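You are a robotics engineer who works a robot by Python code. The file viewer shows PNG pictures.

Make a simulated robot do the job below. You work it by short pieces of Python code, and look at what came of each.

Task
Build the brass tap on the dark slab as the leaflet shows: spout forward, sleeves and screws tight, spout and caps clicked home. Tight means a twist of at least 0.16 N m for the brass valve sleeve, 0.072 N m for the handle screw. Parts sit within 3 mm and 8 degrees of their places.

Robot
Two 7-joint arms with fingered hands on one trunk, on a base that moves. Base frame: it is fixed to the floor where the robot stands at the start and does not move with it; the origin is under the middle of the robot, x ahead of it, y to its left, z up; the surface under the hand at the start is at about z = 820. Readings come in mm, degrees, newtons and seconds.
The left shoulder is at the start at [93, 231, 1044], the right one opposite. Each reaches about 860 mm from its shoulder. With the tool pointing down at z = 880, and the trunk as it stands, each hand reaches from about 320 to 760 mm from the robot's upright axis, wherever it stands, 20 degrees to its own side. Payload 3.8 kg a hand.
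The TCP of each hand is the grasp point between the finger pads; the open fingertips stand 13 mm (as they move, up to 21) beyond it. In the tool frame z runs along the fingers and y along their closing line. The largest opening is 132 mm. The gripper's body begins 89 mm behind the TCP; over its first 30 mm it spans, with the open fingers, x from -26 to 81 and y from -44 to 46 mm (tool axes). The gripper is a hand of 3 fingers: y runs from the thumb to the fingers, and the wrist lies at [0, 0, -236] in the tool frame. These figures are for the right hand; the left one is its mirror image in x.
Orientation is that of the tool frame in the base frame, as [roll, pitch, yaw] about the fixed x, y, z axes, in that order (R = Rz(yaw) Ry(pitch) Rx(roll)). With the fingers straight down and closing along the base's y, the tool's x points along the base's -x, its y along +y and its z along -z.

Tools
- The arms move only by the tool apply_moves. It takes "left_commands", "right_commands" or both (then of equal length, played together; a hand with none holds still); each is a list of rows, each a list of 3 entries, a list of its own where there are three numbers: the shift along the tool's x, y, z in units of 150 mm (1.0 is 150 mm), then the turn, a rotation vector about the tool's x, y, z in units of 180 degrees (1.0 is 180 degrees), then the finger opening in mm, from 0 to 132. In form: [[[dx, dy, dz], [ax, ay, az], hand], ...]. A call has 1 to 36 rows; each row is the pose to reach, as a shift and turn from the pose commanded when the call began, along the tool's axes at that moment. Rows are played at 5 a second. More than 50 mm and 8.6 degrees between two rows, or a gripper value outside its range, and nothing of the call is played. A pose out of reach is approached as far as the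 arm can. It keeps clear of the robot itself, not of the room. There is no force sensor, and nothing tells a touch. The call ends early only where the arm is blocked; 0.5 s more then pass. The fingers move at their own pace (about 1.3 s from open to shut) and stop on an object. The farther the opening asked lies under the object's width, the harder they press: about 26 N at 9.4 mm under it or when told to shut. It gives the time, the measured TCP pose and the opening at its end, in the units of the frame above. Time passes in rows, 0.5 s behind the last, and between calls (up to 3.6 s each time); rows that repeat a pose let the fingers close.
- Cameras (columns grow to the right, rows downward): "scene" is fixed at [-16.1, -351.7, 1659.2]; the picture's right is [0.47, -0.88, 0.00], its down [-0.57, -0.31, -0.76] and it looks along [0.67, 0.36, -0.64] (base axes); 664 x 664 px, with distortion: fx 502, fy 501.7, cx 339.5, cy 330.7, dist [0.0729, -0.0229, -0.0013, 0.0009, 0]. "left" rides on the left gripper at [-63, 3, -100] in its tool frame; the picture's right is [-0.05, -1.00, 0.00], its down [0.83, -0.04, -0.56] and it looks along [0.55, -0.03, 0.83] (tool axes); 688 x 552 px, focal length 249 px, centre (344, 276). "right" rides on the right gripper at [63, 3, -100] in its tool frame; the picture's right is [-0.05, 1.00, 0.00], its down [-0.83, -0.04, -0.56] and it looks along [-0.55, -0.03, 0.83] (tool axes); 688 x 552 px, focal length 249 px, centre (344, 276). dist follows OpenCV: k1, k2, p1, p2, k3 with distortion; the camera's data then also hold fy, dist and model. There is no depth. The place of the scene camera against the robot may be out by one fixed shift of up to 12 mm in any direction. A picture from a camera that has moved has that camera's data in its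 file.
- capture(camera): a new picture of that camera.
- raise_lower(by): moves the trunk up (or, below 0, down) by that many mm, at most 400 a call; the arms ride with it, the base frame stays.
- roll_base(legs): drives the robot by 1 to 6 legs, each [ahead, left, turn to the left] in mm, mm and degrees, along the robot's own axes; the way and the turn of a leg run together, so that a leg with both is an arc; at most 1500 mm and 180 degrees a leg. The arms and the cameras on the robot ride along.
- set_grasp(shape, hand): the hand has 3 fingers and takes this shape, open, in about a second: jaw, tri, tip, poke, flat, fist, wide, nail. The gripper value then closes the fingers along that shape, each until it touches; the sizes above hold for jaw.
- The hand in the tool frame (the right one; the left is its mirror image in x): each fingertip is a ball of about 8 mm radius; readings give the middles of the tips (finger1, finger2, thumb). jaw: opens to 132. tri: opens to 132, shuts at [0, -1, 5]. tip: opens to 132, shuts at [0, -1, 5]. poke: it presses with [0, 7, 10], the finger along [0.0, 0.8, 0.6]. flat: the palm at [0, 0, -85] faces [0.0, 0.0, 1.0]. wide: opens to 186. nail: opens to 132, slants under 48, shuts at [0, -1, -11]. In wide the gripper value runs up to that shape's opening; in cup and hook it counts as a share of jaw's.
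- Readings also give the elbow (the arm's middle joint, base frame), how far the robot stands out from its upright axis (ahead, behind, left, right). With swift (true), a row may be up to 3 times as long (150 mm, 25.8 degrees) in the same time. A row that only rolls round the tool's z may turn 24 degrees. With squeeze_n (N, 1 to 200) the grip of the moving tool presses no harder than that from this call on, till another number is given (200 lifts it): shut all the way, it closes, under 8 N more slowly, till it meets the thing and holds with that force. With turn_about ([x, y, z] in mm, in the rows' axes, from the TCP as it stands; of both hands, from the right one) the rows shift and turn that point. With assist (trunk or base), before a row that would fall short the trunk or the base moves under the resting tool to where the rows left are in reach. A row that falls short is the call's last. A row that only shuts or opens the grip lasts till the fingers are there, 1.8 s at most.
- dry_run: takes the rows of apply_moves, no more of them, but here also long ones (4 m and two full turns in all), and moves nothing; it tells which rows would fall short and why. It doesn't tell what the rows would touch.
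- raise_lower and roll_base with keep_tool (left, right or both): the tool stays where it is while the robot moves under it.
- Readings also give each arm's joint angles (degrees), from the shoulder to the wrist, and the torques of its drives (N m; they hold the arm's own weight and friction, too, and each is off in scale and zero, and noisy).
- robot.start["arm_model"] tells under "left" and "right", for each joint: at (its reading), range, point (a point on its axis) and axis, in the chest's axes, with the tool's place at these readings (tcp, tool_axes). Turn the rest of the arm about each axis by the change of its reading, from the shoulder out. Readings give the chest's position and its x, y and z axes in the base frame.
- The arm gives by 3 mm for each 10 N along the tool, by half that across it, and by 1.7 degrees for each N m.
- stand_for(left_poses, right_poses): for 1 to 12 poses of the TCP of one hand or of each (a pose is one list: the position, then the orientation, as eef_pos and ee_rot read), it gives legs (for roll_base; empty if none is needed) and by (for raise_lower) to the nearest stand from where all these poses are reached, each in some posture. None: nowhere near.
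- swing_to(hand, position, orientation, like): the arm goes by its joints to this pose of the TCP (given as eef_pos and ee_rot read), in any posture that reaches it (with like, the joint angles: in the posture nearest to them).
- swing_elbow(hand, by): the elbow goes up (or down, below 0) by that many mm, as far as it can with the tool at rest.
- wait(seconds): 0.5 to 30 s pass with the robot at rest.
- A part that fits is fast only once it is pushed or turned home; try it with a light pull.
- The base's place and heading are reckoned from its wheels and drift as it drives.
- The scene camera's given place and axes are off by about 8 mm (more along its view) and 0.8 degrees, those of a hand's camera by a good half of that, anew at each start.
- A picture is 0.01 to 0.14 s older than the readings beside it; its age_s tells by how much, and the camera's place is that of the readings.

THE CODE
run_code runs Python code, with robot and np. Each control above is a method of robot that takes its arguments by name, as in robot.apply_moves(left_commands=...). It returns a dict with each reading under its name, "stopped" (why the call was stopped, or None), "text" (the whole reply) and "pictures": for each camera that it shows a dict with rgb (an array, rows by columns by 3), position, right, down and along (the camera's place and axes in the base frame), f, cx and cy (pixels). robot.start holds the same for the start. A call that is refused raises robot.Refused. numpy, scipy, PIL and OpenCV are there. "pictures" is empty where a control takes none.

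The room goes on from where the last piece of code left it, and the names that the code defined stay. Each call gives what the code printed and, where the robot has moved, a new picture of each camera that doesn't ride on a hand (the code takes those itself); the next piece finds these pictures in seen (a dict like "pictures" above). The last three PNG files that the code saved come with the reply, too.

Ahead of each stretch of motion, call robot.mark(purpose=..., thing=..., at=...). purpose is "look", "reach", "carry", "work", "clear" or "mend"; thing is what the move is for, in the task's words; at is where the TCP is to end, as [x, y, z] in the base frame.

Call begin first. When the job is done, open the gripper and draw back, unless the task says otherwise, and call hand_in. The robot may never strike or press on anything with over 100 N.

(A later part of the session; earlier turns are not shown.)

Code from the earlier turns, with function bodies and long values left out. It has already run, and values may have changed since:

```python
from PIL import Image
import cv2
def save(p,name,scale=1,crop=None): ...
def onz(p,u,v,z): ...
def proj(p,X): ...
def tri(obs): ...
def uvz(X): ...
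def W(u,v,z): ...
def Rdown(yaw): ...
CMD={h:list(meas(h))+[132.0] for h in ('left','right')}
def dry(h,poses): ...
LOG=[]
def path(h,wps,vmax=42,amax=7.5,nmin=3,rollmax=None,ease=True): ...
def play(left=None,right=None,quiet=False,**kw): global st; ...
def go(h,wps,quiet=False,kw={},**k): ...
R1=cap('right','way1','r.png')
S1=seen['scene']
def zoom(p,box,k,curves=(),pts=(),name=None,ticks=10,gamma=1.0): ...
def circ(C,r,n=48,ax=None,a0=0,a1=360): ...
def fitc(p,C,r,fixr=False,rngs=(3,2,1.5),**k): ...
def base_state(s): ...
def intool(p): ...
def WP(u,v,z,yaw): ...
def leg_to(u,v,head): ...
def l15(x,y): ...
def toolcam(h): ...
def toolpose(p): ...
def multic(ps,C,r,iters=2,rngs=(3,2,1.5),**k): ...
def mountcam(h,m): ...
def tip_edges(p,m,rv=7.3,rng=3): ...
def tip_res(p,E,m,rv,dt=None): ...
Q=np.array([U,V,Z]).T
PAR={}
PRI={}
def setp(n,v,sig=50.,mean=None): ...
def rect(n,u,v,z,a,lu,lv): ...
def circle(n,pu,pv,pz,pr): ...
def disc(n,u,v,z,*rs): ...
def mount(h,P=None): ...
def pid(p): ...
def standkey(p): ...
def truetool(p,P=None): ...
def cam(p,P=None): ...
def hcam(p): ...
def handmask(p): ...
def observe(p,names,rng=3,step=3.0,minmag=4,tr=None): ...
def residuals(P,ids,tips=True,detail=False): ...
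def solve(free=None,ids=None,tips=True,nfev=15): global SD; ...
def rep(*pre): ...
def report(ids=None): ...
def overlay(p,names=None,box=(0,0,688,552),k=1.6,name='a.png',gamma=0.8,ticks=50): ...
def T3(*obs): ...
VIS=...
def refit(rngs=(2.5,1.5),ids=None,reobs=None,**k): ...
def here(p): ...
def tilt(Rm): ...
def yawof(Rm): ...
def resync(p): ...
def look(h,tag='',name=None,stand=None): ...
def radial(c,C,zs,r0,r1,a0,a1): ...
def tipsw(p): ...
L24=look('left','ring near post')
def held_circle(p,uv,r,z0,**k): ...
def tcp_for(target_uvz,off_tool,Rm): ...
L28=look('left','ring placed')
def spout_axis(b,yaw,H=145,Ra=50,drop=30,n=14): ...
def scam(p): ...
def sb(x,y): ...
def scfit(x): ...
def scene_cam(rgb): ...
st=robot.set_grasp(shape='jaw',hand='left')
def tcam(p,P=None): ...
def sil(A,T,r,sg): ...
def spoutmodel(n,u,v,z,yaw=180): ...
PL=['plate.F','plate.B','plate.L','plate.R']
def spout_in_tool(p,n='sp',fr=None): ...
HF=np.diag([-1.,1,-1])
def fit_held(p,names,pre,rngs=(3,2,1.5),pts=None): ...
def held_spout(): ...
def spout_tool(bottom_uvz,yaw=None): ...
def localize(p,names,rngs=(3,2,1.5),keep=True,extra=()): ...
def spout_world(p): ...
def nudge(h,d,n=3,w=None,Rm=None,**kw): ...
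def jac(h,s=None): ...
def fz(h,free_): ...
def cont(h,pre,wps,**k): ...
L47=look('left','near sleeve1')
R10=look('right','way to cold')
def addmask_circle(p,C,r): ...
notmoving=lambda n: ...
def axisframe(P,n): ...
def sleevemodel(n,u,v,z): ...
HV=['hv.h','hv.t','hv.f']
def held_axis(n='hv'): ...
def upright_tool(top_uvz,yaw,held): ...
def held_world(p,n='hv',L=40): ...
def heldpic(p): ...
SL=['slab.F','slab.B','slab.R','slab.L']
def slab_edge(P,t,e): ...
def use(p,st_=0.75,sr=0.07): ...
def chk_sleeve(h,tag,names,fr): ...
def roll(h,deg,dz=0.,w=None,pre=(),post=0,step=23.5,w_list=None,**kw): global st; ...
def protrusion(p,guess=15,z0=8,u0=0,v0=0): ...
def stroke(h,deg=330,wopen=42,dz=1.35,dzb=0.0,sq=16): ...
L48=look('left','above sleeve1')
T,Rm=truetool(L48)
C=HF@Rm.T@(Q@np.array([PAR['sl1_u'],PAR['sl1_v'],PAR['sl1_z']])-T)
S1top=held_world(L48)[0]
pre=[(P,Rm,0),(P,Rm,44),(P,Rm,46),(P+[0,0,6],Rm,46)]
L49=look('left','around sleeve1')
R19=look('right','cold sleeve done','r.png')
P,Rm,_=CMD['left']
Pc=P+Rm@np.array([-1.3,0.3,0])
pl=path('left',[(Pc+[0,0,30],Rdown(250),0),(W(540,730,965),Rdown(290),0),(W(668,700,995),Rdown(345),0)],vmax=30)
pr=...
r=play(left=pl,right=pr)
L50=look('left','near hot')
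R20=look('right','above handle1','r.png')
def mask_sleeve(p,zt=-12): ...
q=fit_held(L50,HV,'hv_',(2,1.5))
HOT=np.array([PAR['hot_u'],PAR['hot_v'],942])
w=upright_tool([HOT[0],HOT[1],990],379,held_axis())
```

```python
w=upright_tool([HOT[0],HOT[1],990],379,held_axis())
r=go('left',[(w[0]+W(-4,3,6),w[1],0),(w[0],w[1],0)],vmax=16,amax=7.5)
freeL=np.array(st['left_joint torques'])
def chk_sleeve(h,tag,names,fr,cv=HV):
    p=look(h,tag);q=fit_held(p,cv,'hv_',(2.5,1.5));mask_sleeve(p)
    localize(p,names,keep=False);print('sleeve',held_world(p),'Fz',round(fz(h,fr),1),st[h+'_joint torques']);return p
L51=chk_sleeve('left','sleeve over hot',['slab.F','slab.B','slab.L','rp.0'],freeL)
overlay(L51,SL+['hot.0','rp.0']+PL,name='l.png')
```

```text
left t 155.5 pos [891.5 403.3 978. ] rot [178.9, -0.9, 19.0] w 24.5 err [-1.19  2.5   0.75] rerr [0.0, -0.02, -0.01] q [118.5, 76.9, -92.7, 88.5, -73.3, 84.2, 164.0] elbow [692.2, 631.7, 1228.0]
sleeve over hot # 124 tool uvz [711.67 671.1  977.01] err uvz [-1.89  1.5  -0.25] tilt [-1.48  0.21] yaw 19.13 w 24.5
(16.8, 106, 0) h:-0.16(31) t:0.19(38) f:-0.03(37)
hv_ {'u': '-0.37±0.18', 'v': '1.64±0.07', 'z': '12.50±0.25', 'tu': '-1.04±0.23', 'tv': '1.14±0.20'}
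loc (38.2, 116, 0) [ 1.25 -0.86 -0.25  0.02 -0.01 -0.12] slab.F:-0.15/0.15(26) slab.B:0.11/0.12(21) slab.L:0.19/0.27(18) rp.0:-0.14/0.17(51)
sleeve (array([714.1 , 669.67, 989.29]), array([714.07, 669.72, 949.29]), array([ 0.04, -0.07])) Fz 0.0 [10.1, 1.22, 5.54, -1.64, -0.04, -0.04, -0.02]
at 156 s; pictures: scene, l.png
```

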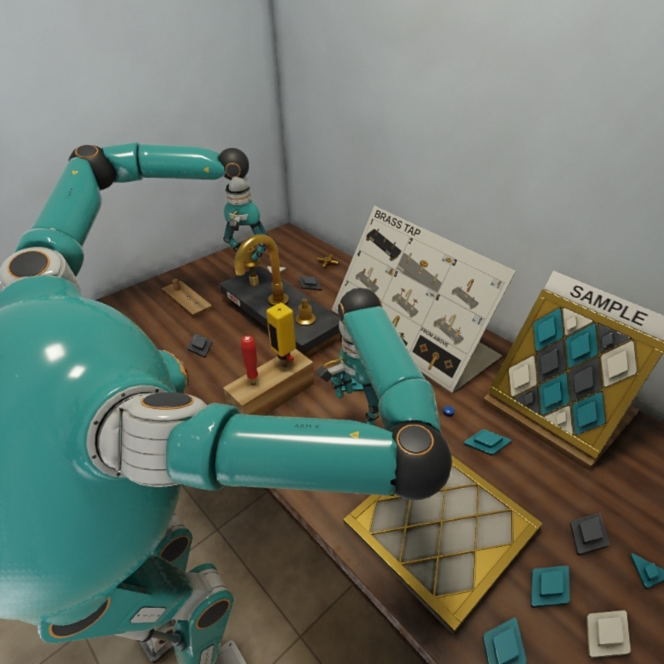

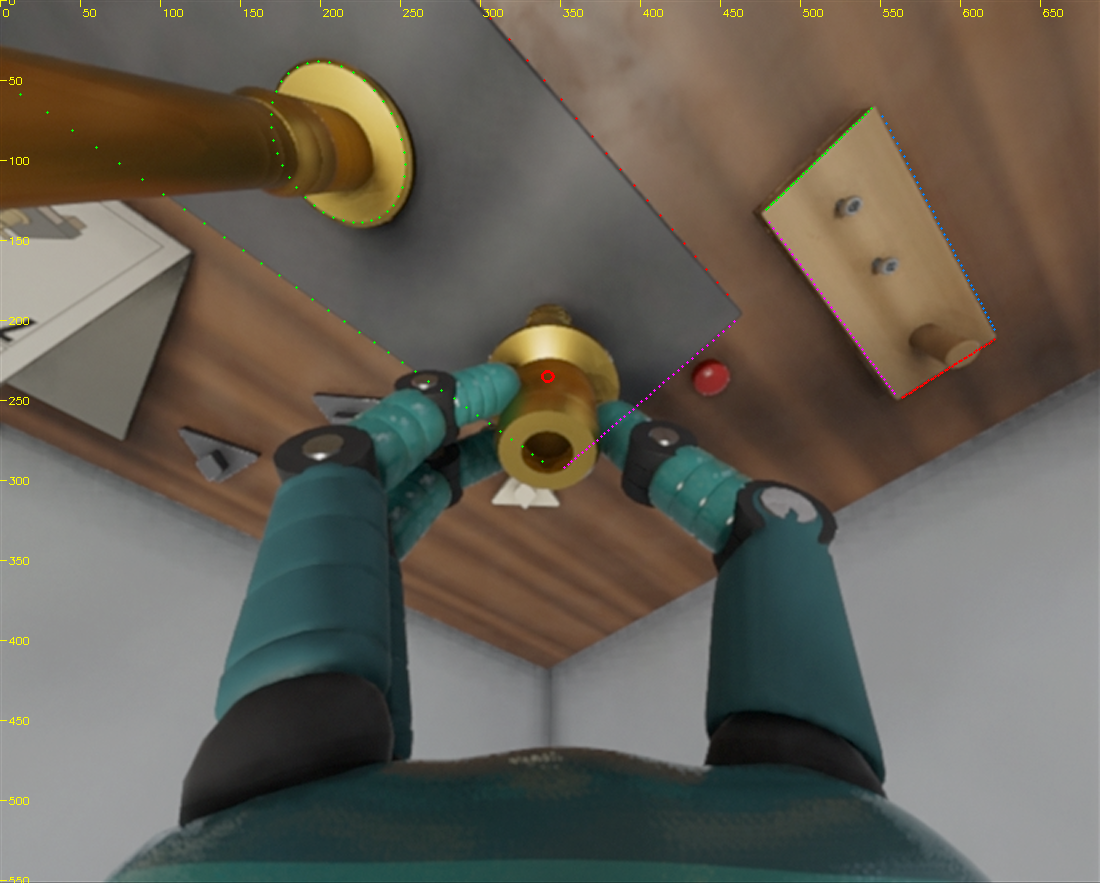

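```python
P,Rm,_=CMD['left']
r=play(left=[(P+W(0.3,-0.9,-z),Rm,0) for z in (2,7,14,21,28,34,39,43,47,50)])
L52=chk_sleeve('left','sleeve lower',['slab.F','slab.B','slab.L','rp.0'],freeL)
overlay(L52,SL+['hot.0','rp.0'],(270,180,430,350),5,name='l.png',ticks=20)
```

```text
left t 157.9 pos [893.4 400.4 929.2] rot [178.9, -0.9, 18.9] w 24.6 err [0.72 0.54 1.95] rerr [0.0, -0.02, -0.11] q [113.6, 75.8, -93.6, 89.8, -75.9, 78.5, 165.0] elbow [697.2, 631.5, 1210.2]
sleeve lower # 126 tool uvz [714.04 669.6  928.16] err uvz [0.18 0.9  0.91] tilt [-1.53  0.06] yaw 18.91 w 24.6
(15.5, 108, 0) h:-0.21(31) t:0.12(40) f:-0.01(37)
hv_ {'u': '-0.10±0.17', 'v': '1.60±0.07', 'z': '13.02±0.25', 'tu': '-0.87±0.21', 'tv': '0.97±0.19'}
loc (29.6, 116, 0) [ 0.04 -0.97 -0.17 -0.05 -0.08 -0.02] slab.F:-0.09/0.09(23) slab.B:-0.01/0.06(23) slab.L:0.17/0.33(32) rp.0:0.01/0.19(38)
sleeve (array([715.09, 667.51, 941.04]), array([715.33, 667.61, 901.04]), array([-0.34, -0.15])) Fz 0.8 [10.38, 2.08, 5.62, -1.69, -0.02, -0.04, 0.07]
at 158 s; pictures: scene, l.png
```

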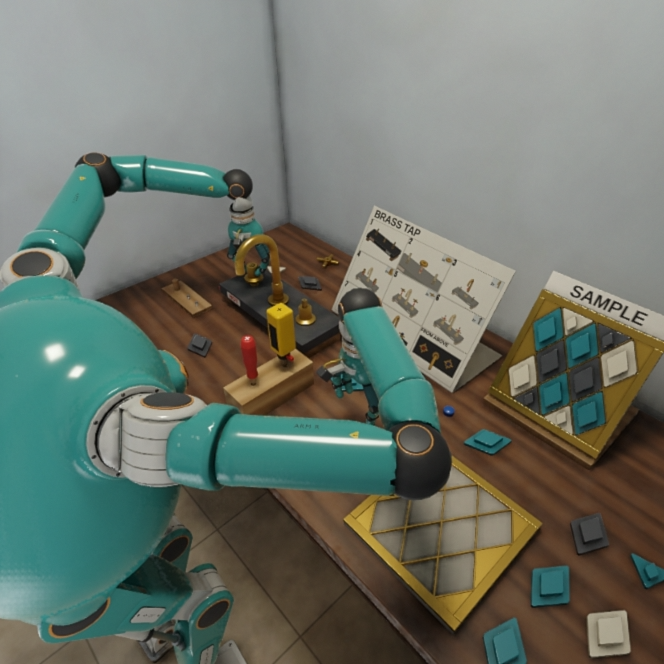

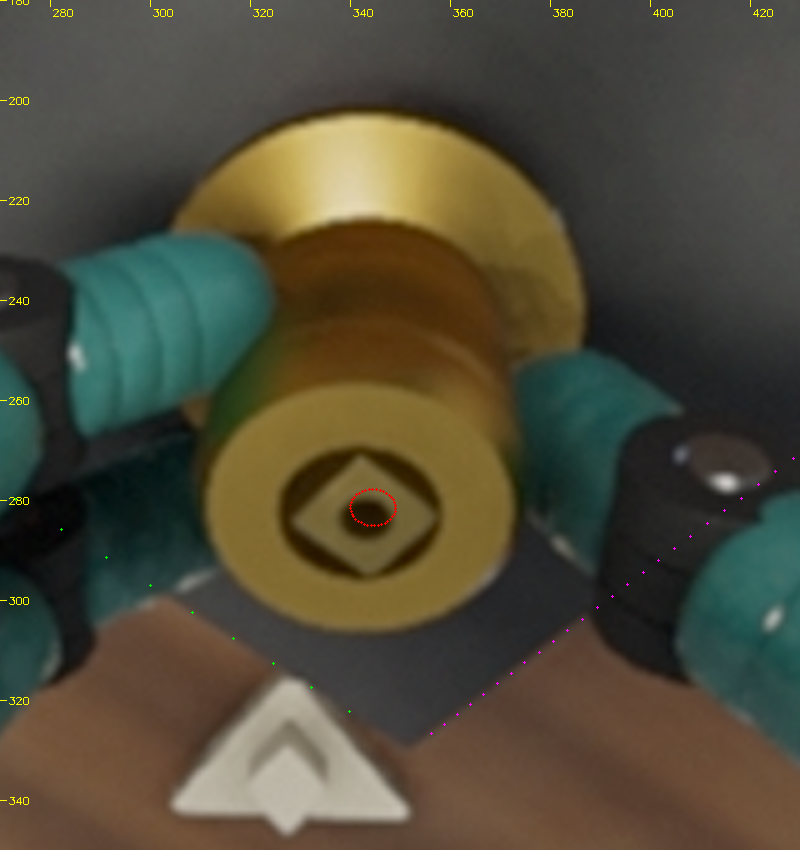

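```python
robot.mark(purpose='work',thing='brass valve sleeve (hot side)',at=[float(x) for x in W(715,668,908)])
P,Rm,_=CMD['left'];Rc=Rdown(379)
r=play(left=[(P+W(0,0,-4),Rm,0),(P+W(0,0,-9),Rm,0),(P+W(0.2,-0.2,-13),Rm,0),(P+W(0.5,-0.5,-16),Rc,0),(P+W(0.7,-0.7,-17.5),Rc,0)],squeeze_n=16)
p=look('left','on thread');last,b,_=protrusion(p,15,13,0,1);print(last,b,fz('left',freeL))
r=roll('left',330,dz=1.4)
p=look('left','after stroke 1');pr_,b,_=protrusion(p,last+1,13,0,1);print('   protrusion',pr_,'advance',round(pr_-last,2),b);adv=pr_-last;last=pr_
if adv>0.9:
    for k in range(2):
        r=stroke('left',dzb=-0.0 if k else -1.0)
        p=look('left',f'after stroke {k+2}');pr_,b,_=protrusion(p,last+1,13,0,1);print('   protrusion',pr_,'advance',round(pr_-last,2),b)
        adv=pr_-last;last=pr_
        if adv<0.9 or r['stopped'] or abs(r['left_joint torques'][6]-0.03)>0.17: break
zoom(p,(270,180,430,350),5,name='l.png',ticks=20)
```

```text
left t 159.1 pos [893.4 399.9 915.1] rot [179.7, -0.2, 18.8] w 22.9 err [0.29 0.93 5.35] rerr [-0.22, -0.29, -0.2] q [115.0, 74.8, -97.0, 88.9, -74.7, 77.1, 164.3] elbow [703.7, 626.6, 1208.7]
on thread # 128 tool uvz [714.01 667.66 914.23] err uvz [-0.55 -0.34  4.47] tilt [-0.41 -0.11] yaw 18.96 w 22.9
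15.12 [ 0.43  0.66 13.4 ] -2.293084028614874
left t 162.8 pos [892.  398.7 913.3] rot [179.8, 0.0, 49.1] w 24.7 err [-1.11 -0.27  4.95] rerr [-0.13, -0.15, 0.1] q [103.2, 74.3, -79.8, 88.6, -81.2, 84.1, -164.1] elbow [703.6, 630.1, 1171.6]
   torques [8.62, 1.91, 4.63, -1.46, -0.39, -0.61, -0.03] tips [[-12.2, 18.7, 3.9], [12.1, 18.9, 4.0], [0.3, -20.3, 3.6]]
after stroke 1 # 130 tool uvz [713.81 669.27 911.53] err uvz [-0.75  1.27  3.18] tilt [-0.15  0.03] yaw 49.04 w 24.7
   protrusion 16.45 advance 1.33 [ 0.41  0.35 14.27]
left t 167.7 pos [894.2 399.4 910.1] rot [-179.9, -0.2, 19.0] w 41.3 err [1.09 0.43 0.75] rerr [0.16, -0.16, 0.0] q [114.2, 74.1, -97.8, 88.6, -74.7, 76.1, 164.4] elbow [703.4, 622.4, 1211.1]
   torques [10.56, 2.86, 4.84, -1.46, -0.03, -0.03, 0.07] tips [[-12.0, 29.3, 4.5], [12.1, 28.2, 4.9], [-0.1, -31.5, 3.9]]
left t 172.3 pos [893.1 400.4 907.2] rot [-179.8, 0.0, 48.9] w 23.1 err [-0.01  1.43 -0.8 ] rerr [0.13, 0.15, -0.1] q [101.2, 73.5, -78.5, 88.1, -82.1, 84.4, -164.3] elbow [708.1, 631.3, 1170.7]
   torques [10.9, 3.51, 6.14, -1.13, -0.14, -0.31, -0.04] tips [[-12.5, 18.9, 5.3], [12.0, 18.5, 4.8], [-0.4, -20.7, 3.2]]
after stroke 2 # 132 tool uvz [714.27 669.16 908.21] err uvz [-0.29  1.16  0.21] tilt [0.22 0.01] yaw 48.92 w 23.1
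   protrusion 17.78 advance 1.33 [ 1.08  0.36 17.04]
left t 177.0 pos [894.3 401.4 908.3] rot [179.8, -0.1, 19.2] w 42.3 err [1.19 2.43 0.3 ] rerr [-0.16, -0.16, 0.2] q [111.5, 74.1, -94.3, 88.1, -75.8, 77.3, 164.6] elbow [705.0, 624.4, 1204.1]
   torques [10.95, 1.96, 5.26, -1.05, -0.06, 0.1, -0.04] tips [[-11.2, 29.3, 5.5], [12.0, 29.3, 5.7], [-0.5, -29.7, 4.1]]
left t 181.4 pos [893.7 400.7 907.5] rot [179.9, 0.1, 48.7] w 22.5 err [0.59 1.73 0.85] rerr [-0.14, -0.01, -0.3] q [101.4, 73.9, -78.7, 88.4, -82.0, 84.1, -164.5] elbow [707.6, 633.6, 1171.0]
   torques [10.84, 4.69, 6.13, -1.19, -0.47, -0.12, -0.04] tips [[-12.9, 19.1, 5.0], [12.2, 18.8, 4.8], [0.2, -18.8, 4.3]]
after stroke 3 # 134 tool uvz [713.67 669.01 906.38] err uvz [-0.89  1.01 -0.28] tilt [0.02 0.11] yaw 48.67 w 22.5
   protrusion 19.24 advance 1.46 [ 1.38  0.65 16.8 ]
at 181 s; pictures: scene, l.png
```

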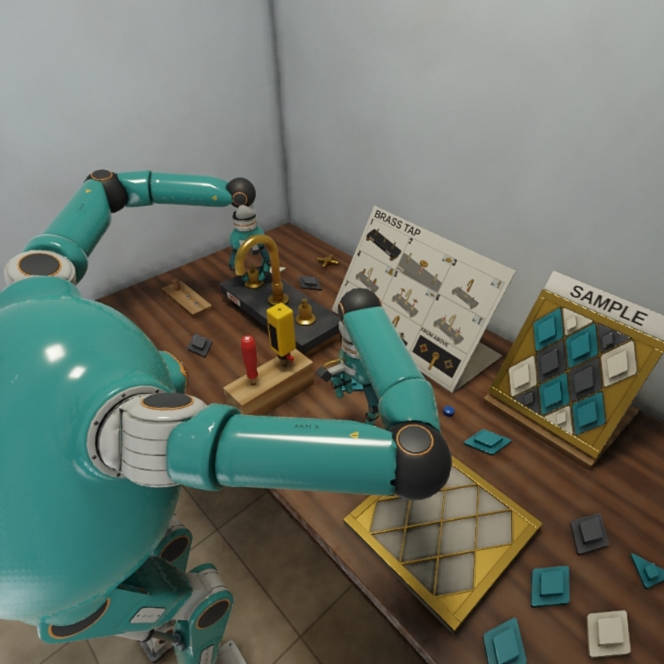

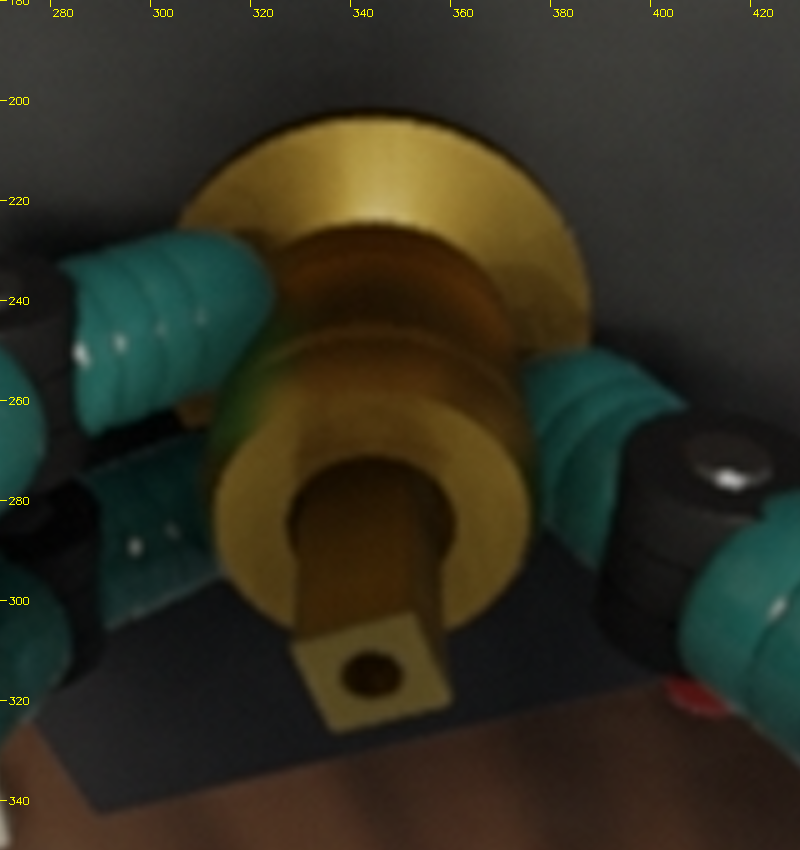

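```python
r=roll('left',-200,w=42,pre=(42,),dz=-1.5);t0=r['left_joint torques'][6]
r=roll('left',70,dz=0.3,w=0,pre=(0,),squeeze_n=200)
tot=70
while r['left_joint torques'][6]>0.02-0.24 and tot<190:
    r=roll('left',14,step=7);tot+=14
print(tot)
p=look('left','hot twist');print(protrusion(p,19.7,15,1,1))
zoom(p,(270,180,430,350),5,name='l.png',ticks=20)
```

```text
left t 184.8 pos [893.3 400.4 908.9] rot [180.0, 0.0, -110.9] w 42.3 err [0.19 1.43 0.75] rerr [0.0, 0.0, 0.1] q [108.5, 74.6, -88.5, 88.7, -78.1, 80.2, 35.5] elbow [703.8, 627.1, 1191.3]
   torques [10.99, 2.79, 5.72, -1.72, 0.03, 0.11, -0.03] tips [[-11.8, 29.4, 4.0], [12.0, 27.2, 5.4], [0.2, -29.2, 4.0]]
left t 186.7 pos [894.7 399.6 908.7] rot [179.9, 0.1, 178.6] w 24.9 err [1.59 0.63 0.85] rerr [0.1, -0.1, -0.4] q [106.6, 74.5, -85.2, 88.6, -79.4, 81.9, -34.8] elbow [706.6, 629.1, 1183.3]
   torques [10.75, 3.65, 6.0, -0.77, 0.29, 0.64, -0.03] tips [[-11.8, 15.3, 4.4], [12.0, 16.6, 3.8], [0.1, -22.1, 4.1]]
left t 187.4 pos [894.7 399.4 908.5] rot [180.0, 0.2, 164.8] w 24.9 err [1.59 0.43 0.65] rerr [-0.05, -0.19, -0.2] q [105.8, 74.5, -84.0, 88.8, -80.0, 82.1, -48.4] elbow [705.5, 632.4, 1180.6]
   torques [10.03, 4.01, 6.02, -0.21, 0.31, 0.62, -0.02] tips [[-11.8, 15.3, 4.4], [12.0, 16.6, 3.8], [0.1, -22.1, 4.1]]
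left t 188.2 pos [894.8 399.1 908.2] rot [179.8, 0.5, 151.1] w 24.9 err [1.69 0.13 0.35] rerr [-0.07, -0.53, 0.1] q [104.1, 73.8, -83.6, 88.3, -80.6, 81.6, -62.2] elbow [706.0, 631.3, 1180.3]
   torques [9.93, 3.48, 4.58, -0.6, 0.21, 0.62, -0.1] tips [[-11.8, 15.3, 4.4], [12.0, 16.6, 3.8], [0.1, -22.1, 4.1]]
left t 188.9 pos [895.2 399.2 908.1] rot [-180.0, 0.3, 137.2] w 24.8 err [2.09 0.23 0.25] rerr [-0.2, -0.22, 0.2] q [103.5, 73.8, -82.4, 88.1, -80.7, 82.2, -76.3] elbow [707.0, 630.4, 1179.2]
   torques [10.25, 4.22, 5.65, -0.69, -0.01, 0.6, -0.29] tips [[-11.8, 15.3, 4.4], [12.0, 16.6, 3.8], [0.1, -22.1, 4.1]]
112
hot twist # 136 tool uvz [715.77 667.49 907.69] err uvz [ 1.2  -0.51 -0.16] tilt [-0.26  0.11] yaw 137.09 w 24.8
(19.52, array([-0.85, -1.42, 14.22]), (2.41, 0.03, 48))
at 189 s; pictures: scene, l.png
```

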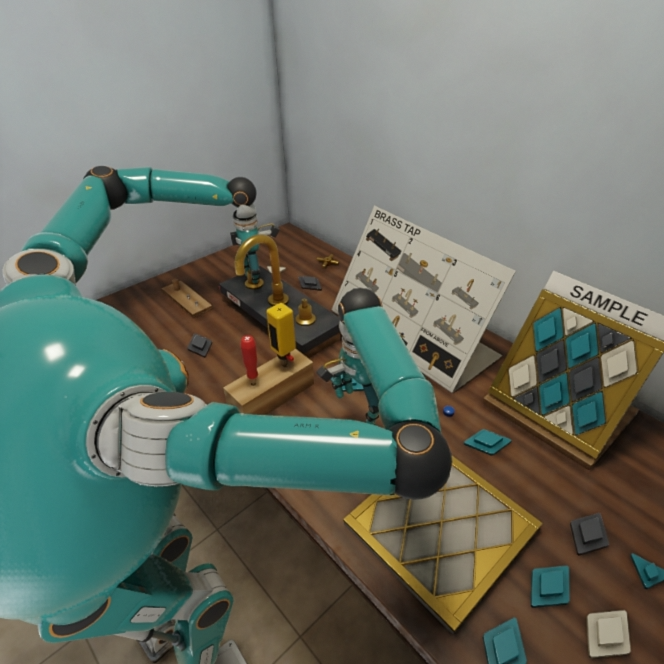

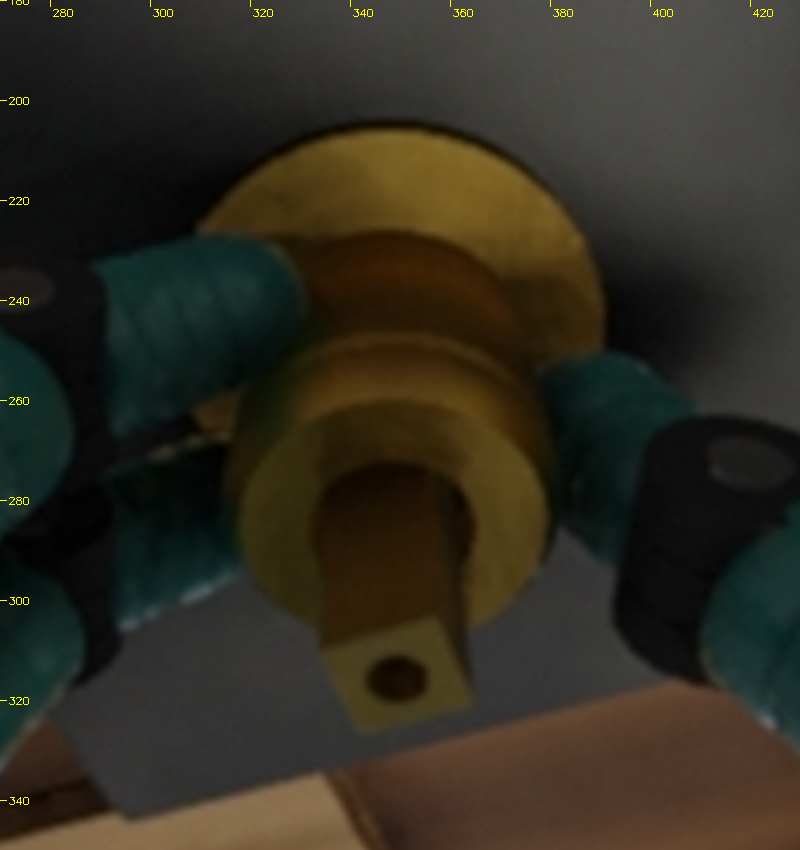

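```python
r=roll('left',4,step=4)
c=tcam(R20)
hc=fitc(c,onz(c,328.5,191,843),2.3,rngs=(3,2));print(hc)
ims=[zoom(R20,(270,125,390,245),7,gamma=0.8)]
Image.fromarray(np.hstack(ims)).save('a.png')
R10['stand']='SA'
print('h1',T3((R20,(328.5,191)),(R19,l15(1027,306))))
print('h1 L',T3((R20,(328.5,191)),(L24,(441/1.6,673/1.6)),(L28,(598/1.6,659/1.6))))
print('h2',T3((L50,(497/1.6,601/1.6)),(R10,(557/1.6,673/1.6))))
sc=scene_cam(S1['rgb']);print('h2 scene',tri([(tcam(L50),497/1.6,601/1.6),(sc,*sb(862,68))]))
Image.fromarray(np.hstack([zoom(R1,(505,100,635,215),6),zoom(R19,(625,170,688,245),8)[:, :500][:600].repeat(1,0) if False else zoom(L50,(285,350,340,398),12)[:576]][:1])).save('b.png')
zoom(L50,(280,350,345,400),12,name='c.png')
```

```text
left t 189.4 pos [895.2 399.1 907.9] rot [180.0, 0.3, 133.3] w 24.8 err [2.09 0.13 0.05] rerr [-0.22, -0.21, 0.3] q [103.3, 73.8, -82.1, 88.1, -80.8, 82.3, -80.2] elbow [704.7, 629.2, 1179.1]
   torques [9.9, 4.12, 5.19, -0.89, -0.17, 0.49, -0.33] tips [[-11.8, 15.3, 4.4], [12.0, 16.6, 3.8], [0.1, -22.1, 4.1]]
(array([565.06, 126.93, 843.  ]), 2.65, 0.06, 48)
h1 (array([566.14, 126.49, 839.88]), [0.4, 0.4])
h1 L (array([565.62, 126.73, 827.37]), [3.3, 2.7, 0.9])
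h2 (array([994.31, 679.96, 832.65]), [1.1, 1.1])
h2 scene (array([998.74, 680.11, 831.94]), [0.8, 0.8])
at 189 s; pictures: scene, a.png, b.png, c.png
```

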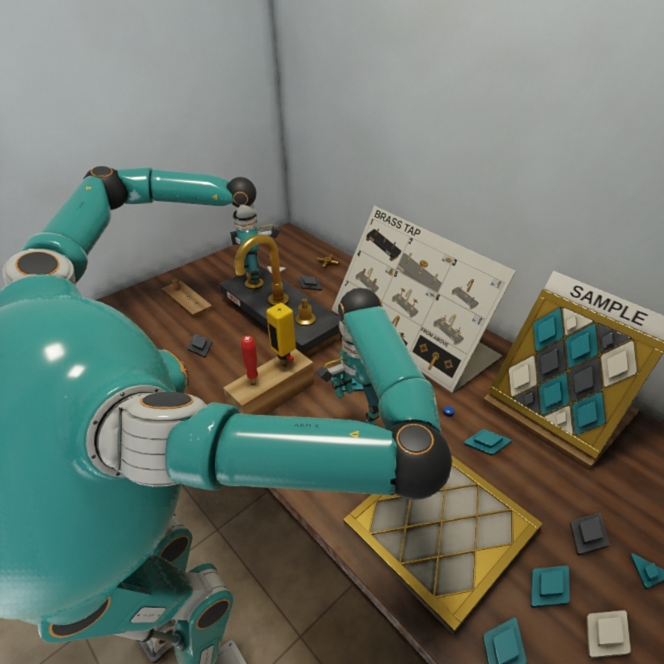

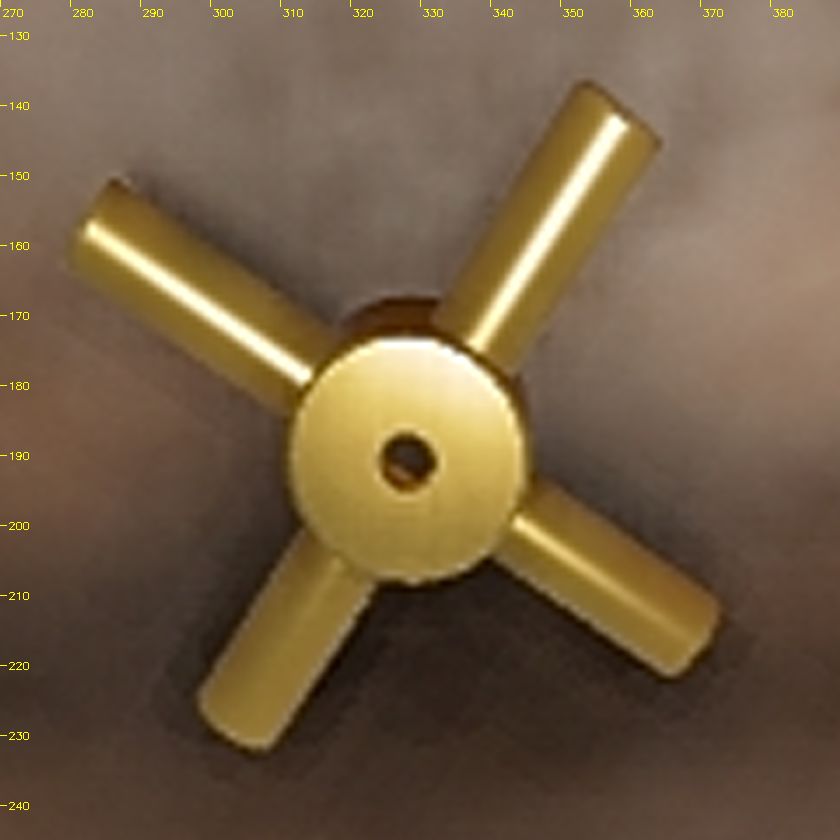

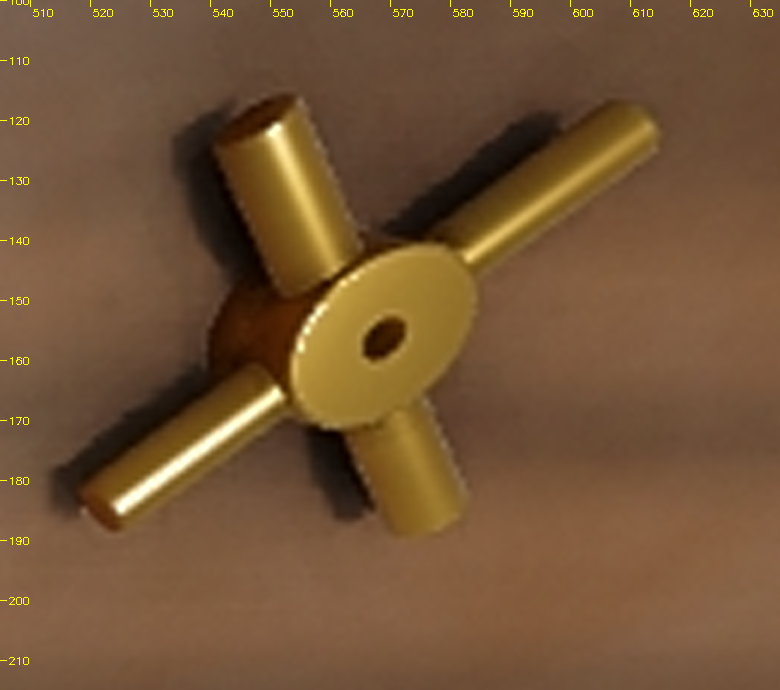

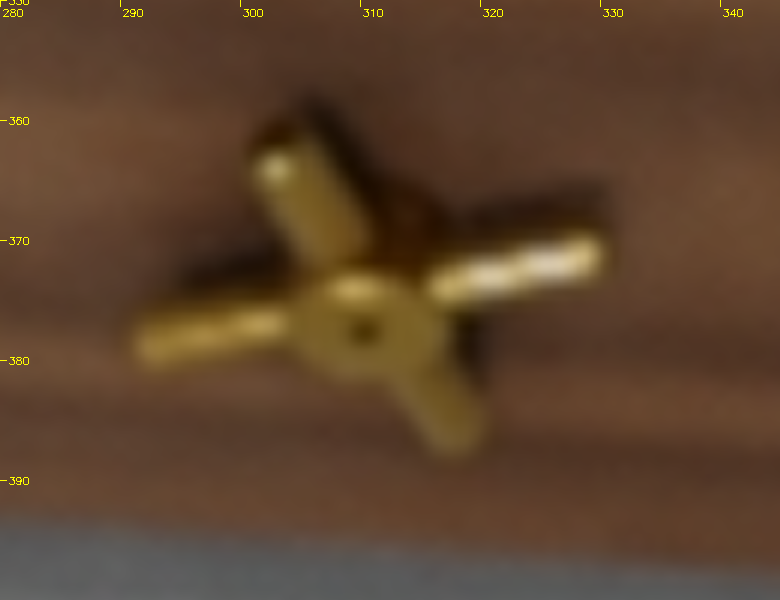

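```python
print(st.keys())
print({h:(np.round(uvz(CMD[h][0]),1) if True else 0,CMD[h][2]) for h in CMD})
```

```text
save (p, name, scale=1, crop=None)
Kmat (p)
ray (p, u, v)
onz (p, u, v, z)
proj (p, X)
tri (obs)
ortho (p, z, x0, x1, y0, y1, res, name, grid=100)
sa (x, y)
vert (p, base_uv, top_uv, z0)
uvz (X)
W (u, v, z)
fk_chest (h, q)
fk (h, q, cp, ca)
Rdown (yaw)
pose6 (P, Rm)
meas (h, s=None)
rows_for (h, poses)
dry (h, poses)
addlog (p, h, s, tag)
cap (h, tag='', name=None, scale=1.5)
show (s, hs)
play (left=None, right=None, quiet=False, **kw)
go (h, wps, quiet=False, kw={}, **k)
camR (p)
toolcam (h)
sphere_outline (p, C, r, n=60)
zoom (p, box, k, curves=(), pts=(), name=None, ticks=10, gamma=1.0)
least_squares (fun, x0, jac='2-point', bounds=(-inf, inf), method='trf', ftol=1e-08, xtol=1e-08, gtol=1e-08, x_scale=None, loss='linear', f_scale=1.0, diff_step=None, tr_solver=None, tr_options=None, jac_sparsity=None, max_nfev=None, verbose=0, args=(), kwargs=None, callback=None, workers=None)
map_coordinates (input, coordinates, output=None, order=3, mode='constant', cval=0.0, prefilter=True)
gaussian_filter (input, sigma, order=0, output=None, mode='reflect', cval=0.0, truncate=4.0, *, radius=None, axes=None)
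circ (C, r, n=48, ax=None, a0=0, a1=360)
samp (p, uv)
edges (p, uv, nrm, rng=2.5, minmag=6)
circ_edges (p, C, r, rng=2.5, n=48, ax=None, a0=0, a1=360)
back (p, e, z)
fitc (p, C, r, fixr=False, rngs=(3, 2, 1.5), **k)
sync (hs=('left', 'right'))
base_state (s)
grip (h, w, n=1, **kw)
intool (p)
onplane (p, u, v, P0, n)
ik_all (h, P, Rm, cp, ca, q0=None, n=12)
WP (u, v, z, yaw)
leg_to (u, v, head)
l15 (x, y)
toolpose (p)
multic (ps, C, r, iters=2, rngs=(3, 2, 1.5), **k)
mountcam (h, m)
tip_edges (p, m, rv=7.3, rng=3)
tip_res (p, E, m, rv, dt=None)
setp (n, v, sig=50.0, mean=None)
rect (n, u, v, z, a, lu, lv)
circle (n, pu, pv, pz, pr)
disc (n, u, v, z, *rs)
mount (h, P=None)
pid (p)
standkey (p)
truetool (p, P=None)
cam (p, P=None)
tcam (p, P=None)
hcam (p)
handmask (p)
observe (p, names, rng=3, step=3.0, minmag=4, tr=None)
use (p, st_=0.75, sr=0.07)
residuals (P, ids, tips=True, detail=False)
solve (free=None, ids=None, tips=True, nfev=15)
rep (*pre)
report (ids=None)
overlay (p, names=None, box=(0, 0, 688, 552), k=1.6, name='a.png', gamma=0.8, ticks=50)
T3 (*obs)
refit (rngs=(2.5, 1.5), ids=None, reobs=None, **k)
here (p)
tilt (Rm)
yawof (Rm)
resync (p)
look (h, tag='', name=None, stand=None)
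radial (c, C, zs, r0, r1, a0, a1)
tipsw (p)
held_circle (p, uv, r, z0, **k)
tcp_for (target_uvz, off_tool, Rm)
spout_axis (b, yaw, H=145, Ra=50, drop=30, n=14)
scam (p)
sb (x, y)
scfit (x)
scene_cam (rgb)
_tcam (p, P=None)
sil (A, T, r, sg)
spoutmodel (n, u, v, z, yaw=180)
spfr (P)
spout_in_tool (p, n='sp', fr=None)
heldpic (p)
hfr (P)
fit_held (p, names, pre, rngs=(3, 2, 1.5), pts=None)
held_spout ()
spout_tool (bottom_uvz, yaw=None)
localize (p, names, rngs=(3, 2, 1.5), keep=True, extra=())
spout_world (p)
nudge (h, d, n=3, w=None, Rm=None, **kw)
jac (h, s=None)
fz (h, free_)
cont (h, pre, wps, **k)
addmask_circle (p, C, r)
mask_sleeve (p, zt=-12)
notmoving (n)
axisframe (P, n)
sleevemodel (n, u, v, z)
held_axis (n='hv')
upright_tool (top_uvz, yaw, held)
held_world (p, n='hv', L=40)
slab_edge (P, t, e)
chk_sleeve (h, tag, names, fr, cv=['hv.h', 'hv.t', 'hv.f'])
roll (h, deg, dz=0.0, w=None, pre=(), post=0, step=23.5, w_list=None, **kw)
protrusion (p, guess=15, z0=8, u0=0, v0=0)
stroke (h, deg=330, wopen=42, dz=1.35, dzb=0.0, sq=16)
dict_keys(['stopped', 'text', 't', 'left_eef_pos', 'left_ee_rot', 'left_width', 'left_shape', 'left_fingertips', 'left_joint angles', 'left_joint torques', 'left_elbow', 'right_eef_pos', 'right_ee_rot', 'right_width', 'right_shape', 'right_fingertips', 'right_joint angles', 'right_joint torques', 'right_elbow', "left joints allow a turn about the tool's z of", 'trunk travel left (down, up)', 'robot x, y, heading', 'stands out', 'chest position', 'chest axes', 'pictures'])
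{'left': (array([714.6, 668. , 907.9]), 0), 'right': (array([585., 135., 915.]), 76.0)}
at 189 s; pictures: none, as the robot has not moved
```

```python
s=robot.capture(camera='scene')
sc=s['pictures']['scene']; save(sc,'s.png',1.8)
save(R20,'r20.png',1.6)
print(len(LOG),[ (i,p['tag']) for i,p in enumerate(LOG) if p['stand']!='held'] if all('stand' in p for p in LOG) else [(i,p['tag']) for i,p in enumerate(LOG)])
```

```text
138 [(0, 'start'), (1, 'start'), (2, 'way1'), (3, 'way2'), (4, 'above sleeve2'), (5, 'above sleeve2 b'), (6, 'above sleeve2 new'), (7, 'b'), (8, 'after roll'), (9, 'around sleeve2'), (10, 'gripped sleeve2'), (11, 'lifted sleeve2'), (12, 'raised'), (13, 'standA'), (14, 'standA'), (15, 'way to ring'), (16, 'above ring'), (17, 'around ring'), (18, 'ring gripped'), (19, 'ring lifted'), (20, 'around ring 2'), (21, 'ring gripped 2'), (22, 'ring gripped 2'), (23, 'ring lifted 2'), (24, 'nail open'), (25, 'nail 62'), (26, 'nail 62'), (27, 'around ring 3'), (28, 'ring gripped 3'), (29, 'ring lifted 3'), (30, 'open over ring'), (31, 'around ring 4'), (32, 'ring gripped 4'), (33, 'ring lifted 4'), (34, 'nail 58'), (35, 'check sleeve'), (36, 'nail around ring'), (37, 'nail gripped'), (38, 'nail lifted'), (39, 'ring near post'), (40, 'ring over post'), (41, 'ring on post'), (42, 'ring down'), (43, 'ring placed'), (44, 'behind spout'), (45, 'around spout'), (46, 'spout gripped'), (47, 'spout lifted'), (50, 'spout lifted b'), (52, 'spout near post'), (54, 'spout over post'), (56, 'spout over post 2'), (58, 'spout entering'), (60, 'spout pressed'), (62, 'spout pull test'), (64, 'spout pull test 2'), (66, 'spout clear'), (68, 'spout down again'), (70, 'spout pressed again'), (72, 'spout pull test 3'), (74, 'spout pull test 3b'), (76, 'spout last press'), (78, 'before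 move'), (79, 'near sleeve1'), (80, 'way to cold'), (81, 'above sleeve1'), (82, 'near cold'), (87, 'sleeve over cold'), (89, 'sleeve on stem'), (91, 'sleeve lower'), (93, 'sleeve at thread?'), (95, 'sleeve at thread'), (97, 'regrip open'), (99, 'after stroke 1'), (104, 'after stroke 2'), (106, 'after stroke 3'), (108, 'after stroke 4'), (110, 'open after stroke 4'), (112, 'twist'), (114, 'above sleeve1'), (117, 'around sleeve1'), (119, 'cold sleeve done'), (120, 'near hot'), (121, 'above handle1'), (124, 'sleeve over hot'), (126, 'sleeve lower'), (128, 'on thread'), (130, 'after stroke 1'), (132, 'after stroke 2'), (134, 'after stroke 3'), (136, 'hot twist')]
at 189 s; pictures: s.png, r20.png
```

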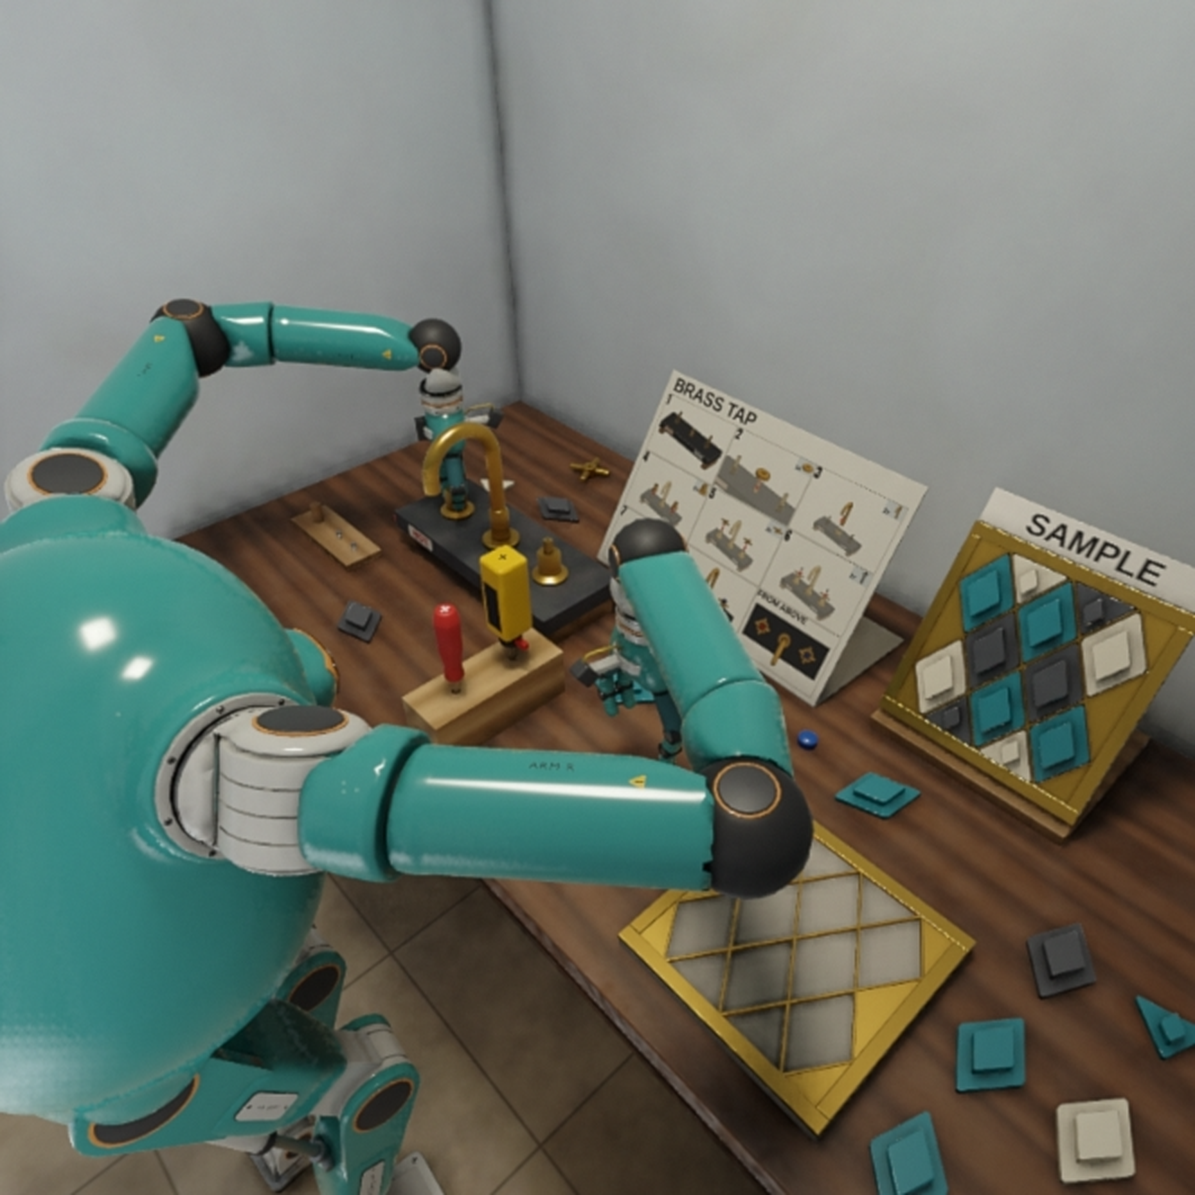

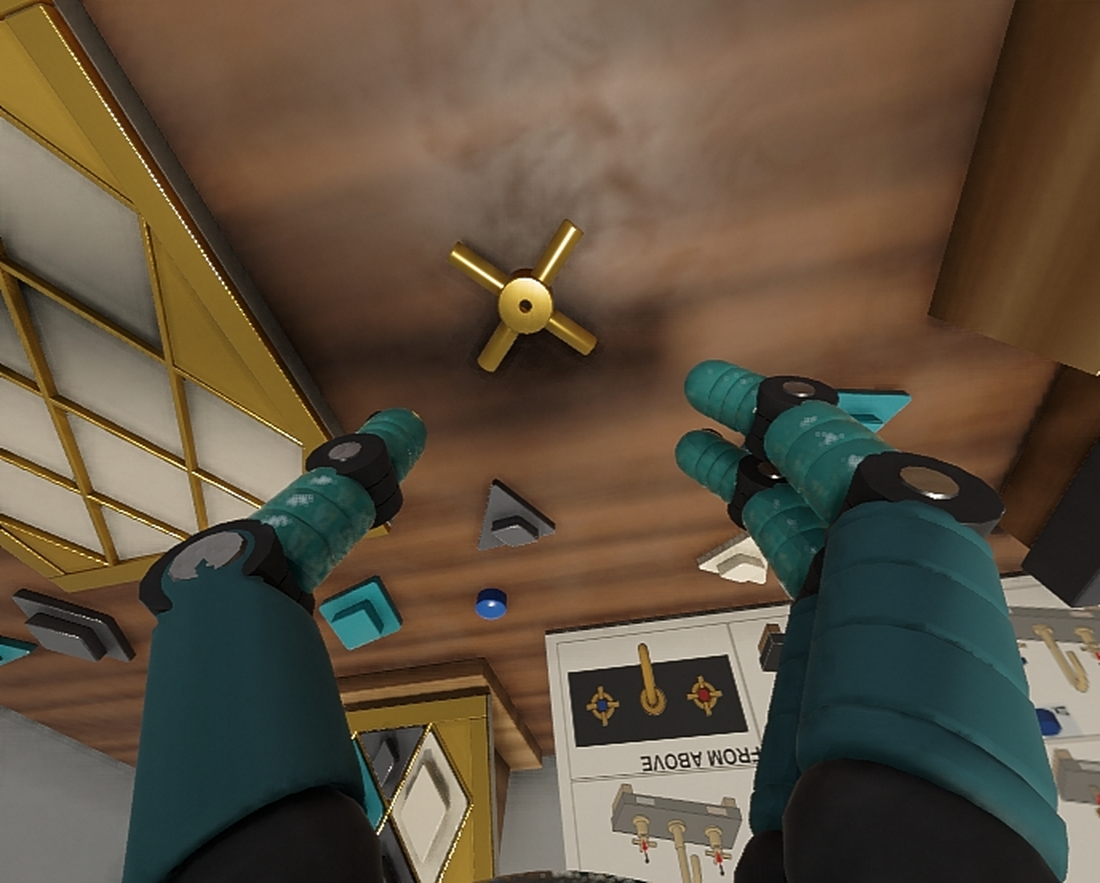

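```python
for i in (24,25,34,36,37,38,43,46,117,121,136): print(i,LOG[i]['tag'],LOG[i]['hand'],LOG[i]['width'],LOG[i]['tips'].tolist())
base_state(st)
for yaw in (161,116,206):
    r=robot.stand_for(left_poses=[WP(996,680,836,yaw),WP(996,680,1000,yaw),WP(714.8,668,940,yaw)])
    print(yaw,r['text'] if isinstance(r,dict) and 'text' in r else r)
print(st['text'])
```

```text
24 nail open left 132.1 [[-12.2, 69.1, 7.5], [12.6, 67.5, 7.9], [-0.1, -71.7, 6.5]]
25 nail 62 left 79.6 [[-11.8, 41.7, 3.3], [12.1, 41.1, 2.2], [0.2, -51.6, 3.9]]
34 nail 58 left 58.0 [[-11.6, 34.3, -3.9], [11.4, 33.7, -4.8], [0.2, -35.5, -4.3]]
36 nail around ring left 60.8 [[-12.8, 39.1, -1.6], [12.0, 39.7, -1.8], [-0.7, -39.7, -4.2]]
37 nail gripped left 45.4 [[-12.0, 29.4, -11.3], [11.8, 29.5, -11.1], [0.0, -33.1, -10.1]]
38 nail lifted left 44.5 [[-11.6, 28.5, -10.4], [12.0, 28.3, -10.9], [0.8, -34.2, -10.5]]
43 ring placed left 88.2 [[-12.2, 53.0, 4.7], [12.0, 53.7, 5.0], [-0.3, -53.8, 3.9]]
46 spout gripped left 11.3 [[-12.2, 13.4, 5.8], [12.7, 15.7, 4.6], [-0.6, -12.1, 3.3]]
117 around sleeve1 left 46.0 [[-11.7, 31.5, 4.7], [11.9, 30.6, 5.6], [-0.4, -31.9, 5.2]]
121 above handle1 right 74.7 [[12.0, 45.5, 5.1], [-12.2, 45.7, 4.5], [-0.1, -47.9, 4.3]]
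136 hot twist left 24.8 [[-11.8, 15.3, 4.4], [12.0, 16.6, 3.8], [0.1, -22.1, 4.1]]
{'t': 189.4, 'robot x, y, heading': [267.9, 297.1, -20.1], 'stands out': [637.0, 280.0, 536.0, 550.0], 'chest position': [293.1, 288.6, 1124.2], 'trunk travel left (down, up)': [-419.0, 63.0]} [0.8793, -0.3196, -0.3531] None
161 legs: [[75.0, 225.0, 0.0], [0.0, 0.0, -60.0]]
by: 0.0
116 legs: [[75.0, 225.0, 0.0], [0.0, 0.0, -60.0]]
by: 0.0
206 legs: [[75.0, 225.0, 0.0], [0.0, 0.0, -60.0]]
by: 0.0
t: 189.4
left_eef_pos: [895.2, 399.1, 907.9]
left_ee_rot: [180.0, 0.3, 133.3]
left_width: 24.8
left_shape: jaw
left_fingertips: [[-11.8, 15.3, 4.4], [12.0, 16.6, 3.8], [0.1, -22.1, 4.1]]
left_joint angles: [103.3, 73.8, -82.1, 88.1, -80.8, 82.3, -80.2]
left_joint torques: [9.9, 4.12, 5.19, -0.89, -0.17, 0.49, -0.33]
left_elbow: [704.7, 629.2, 1179.1]
right_eef_pos: [594.9, -65.2, 916.4]
right_ee_rot: [179.7, -0.3, 150.1]
right_width: 74.7
right_shape: jaw
right_fingertips: [[12.0, 45.5, 5.1], [-12.2, 45.7, 4.5], [-0.1, -47.9, 4.3]]
right_joint angles: [86.8, 75.5, -57.1, 119.7, 93.3, -92.4, -15.6]
right_joint torques: [10.89, 5.26, 5.51, -0.36, 0.02, -0.06, 0.12]
right_elbow: [363.4, -254.8, 1135.7]
left joints allow a turn about the tool's z of: [90.0, -250.0]
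trunk travel left (down, up): [-419.0, 63.0]
robot x, y, heading: [267.9, 297.1, -20.1]
stands out: [637.0, 280.0, 536.0, 550.0]
chest position: [293.1, 288.6, 1124.2]
chest axes: [[0.8793, -0.3196, -0.3531], [0.3417, 0.9398, 0.0002], [0.3318, -0.1208, 0.9356]]
at 189 s; pictures: scene
```

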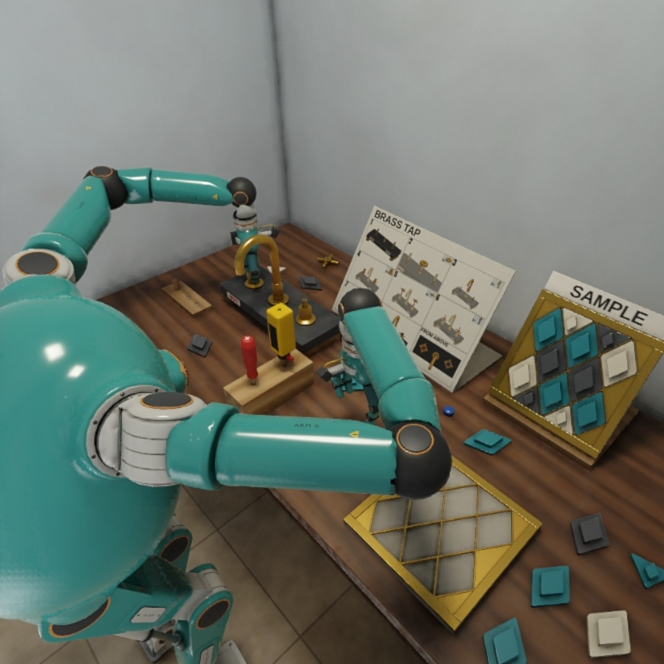

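```python
# which logged pictures show the leaflet best
C=np.array([900,250,930.])
out=[]
for i,p in enumerate(LOG):
    if p.get('stand')=='held': continue
    try:
        c=tcam(p);uv=proj(c,C)[0];d=np.linalg.norm(c['position']-C)
        if 0<uv[0]<688 and 0<uv[1]<552: out.append((round(d),i,p['tag'],p['hand'],uv.round().tolist()))
    except Exception as e: pass
for o in sorted(out)[:25]: print(o)
zoom(sc,(330,200,520,400),6,name='a.png',ticks=20)
```

```text
(292, 80, 'way to cold', 'right', [135.0, 309.0])
(397, 121, 'above handle1', 'right', [527.0, 509.0])
(423, 39, 'ring near post', 'left', [525.0, 459.0])
(425, 42, 'ring down', 'left', [521.0, 543.0])
(430, 41, 'ring on post', 'left', [508.0, 511.0])
(433, 40, 'ring over post', 'left', [502.0, 493.0])
(465, 43, 'ring placed', 'left', [595.0, 388.0])
(503, 2, 'way1', 'right', [597.0, 454.0])
(577, 0, 'start', 'right', [350.0, 492.0])
at 189 s; pictures: a.png
```

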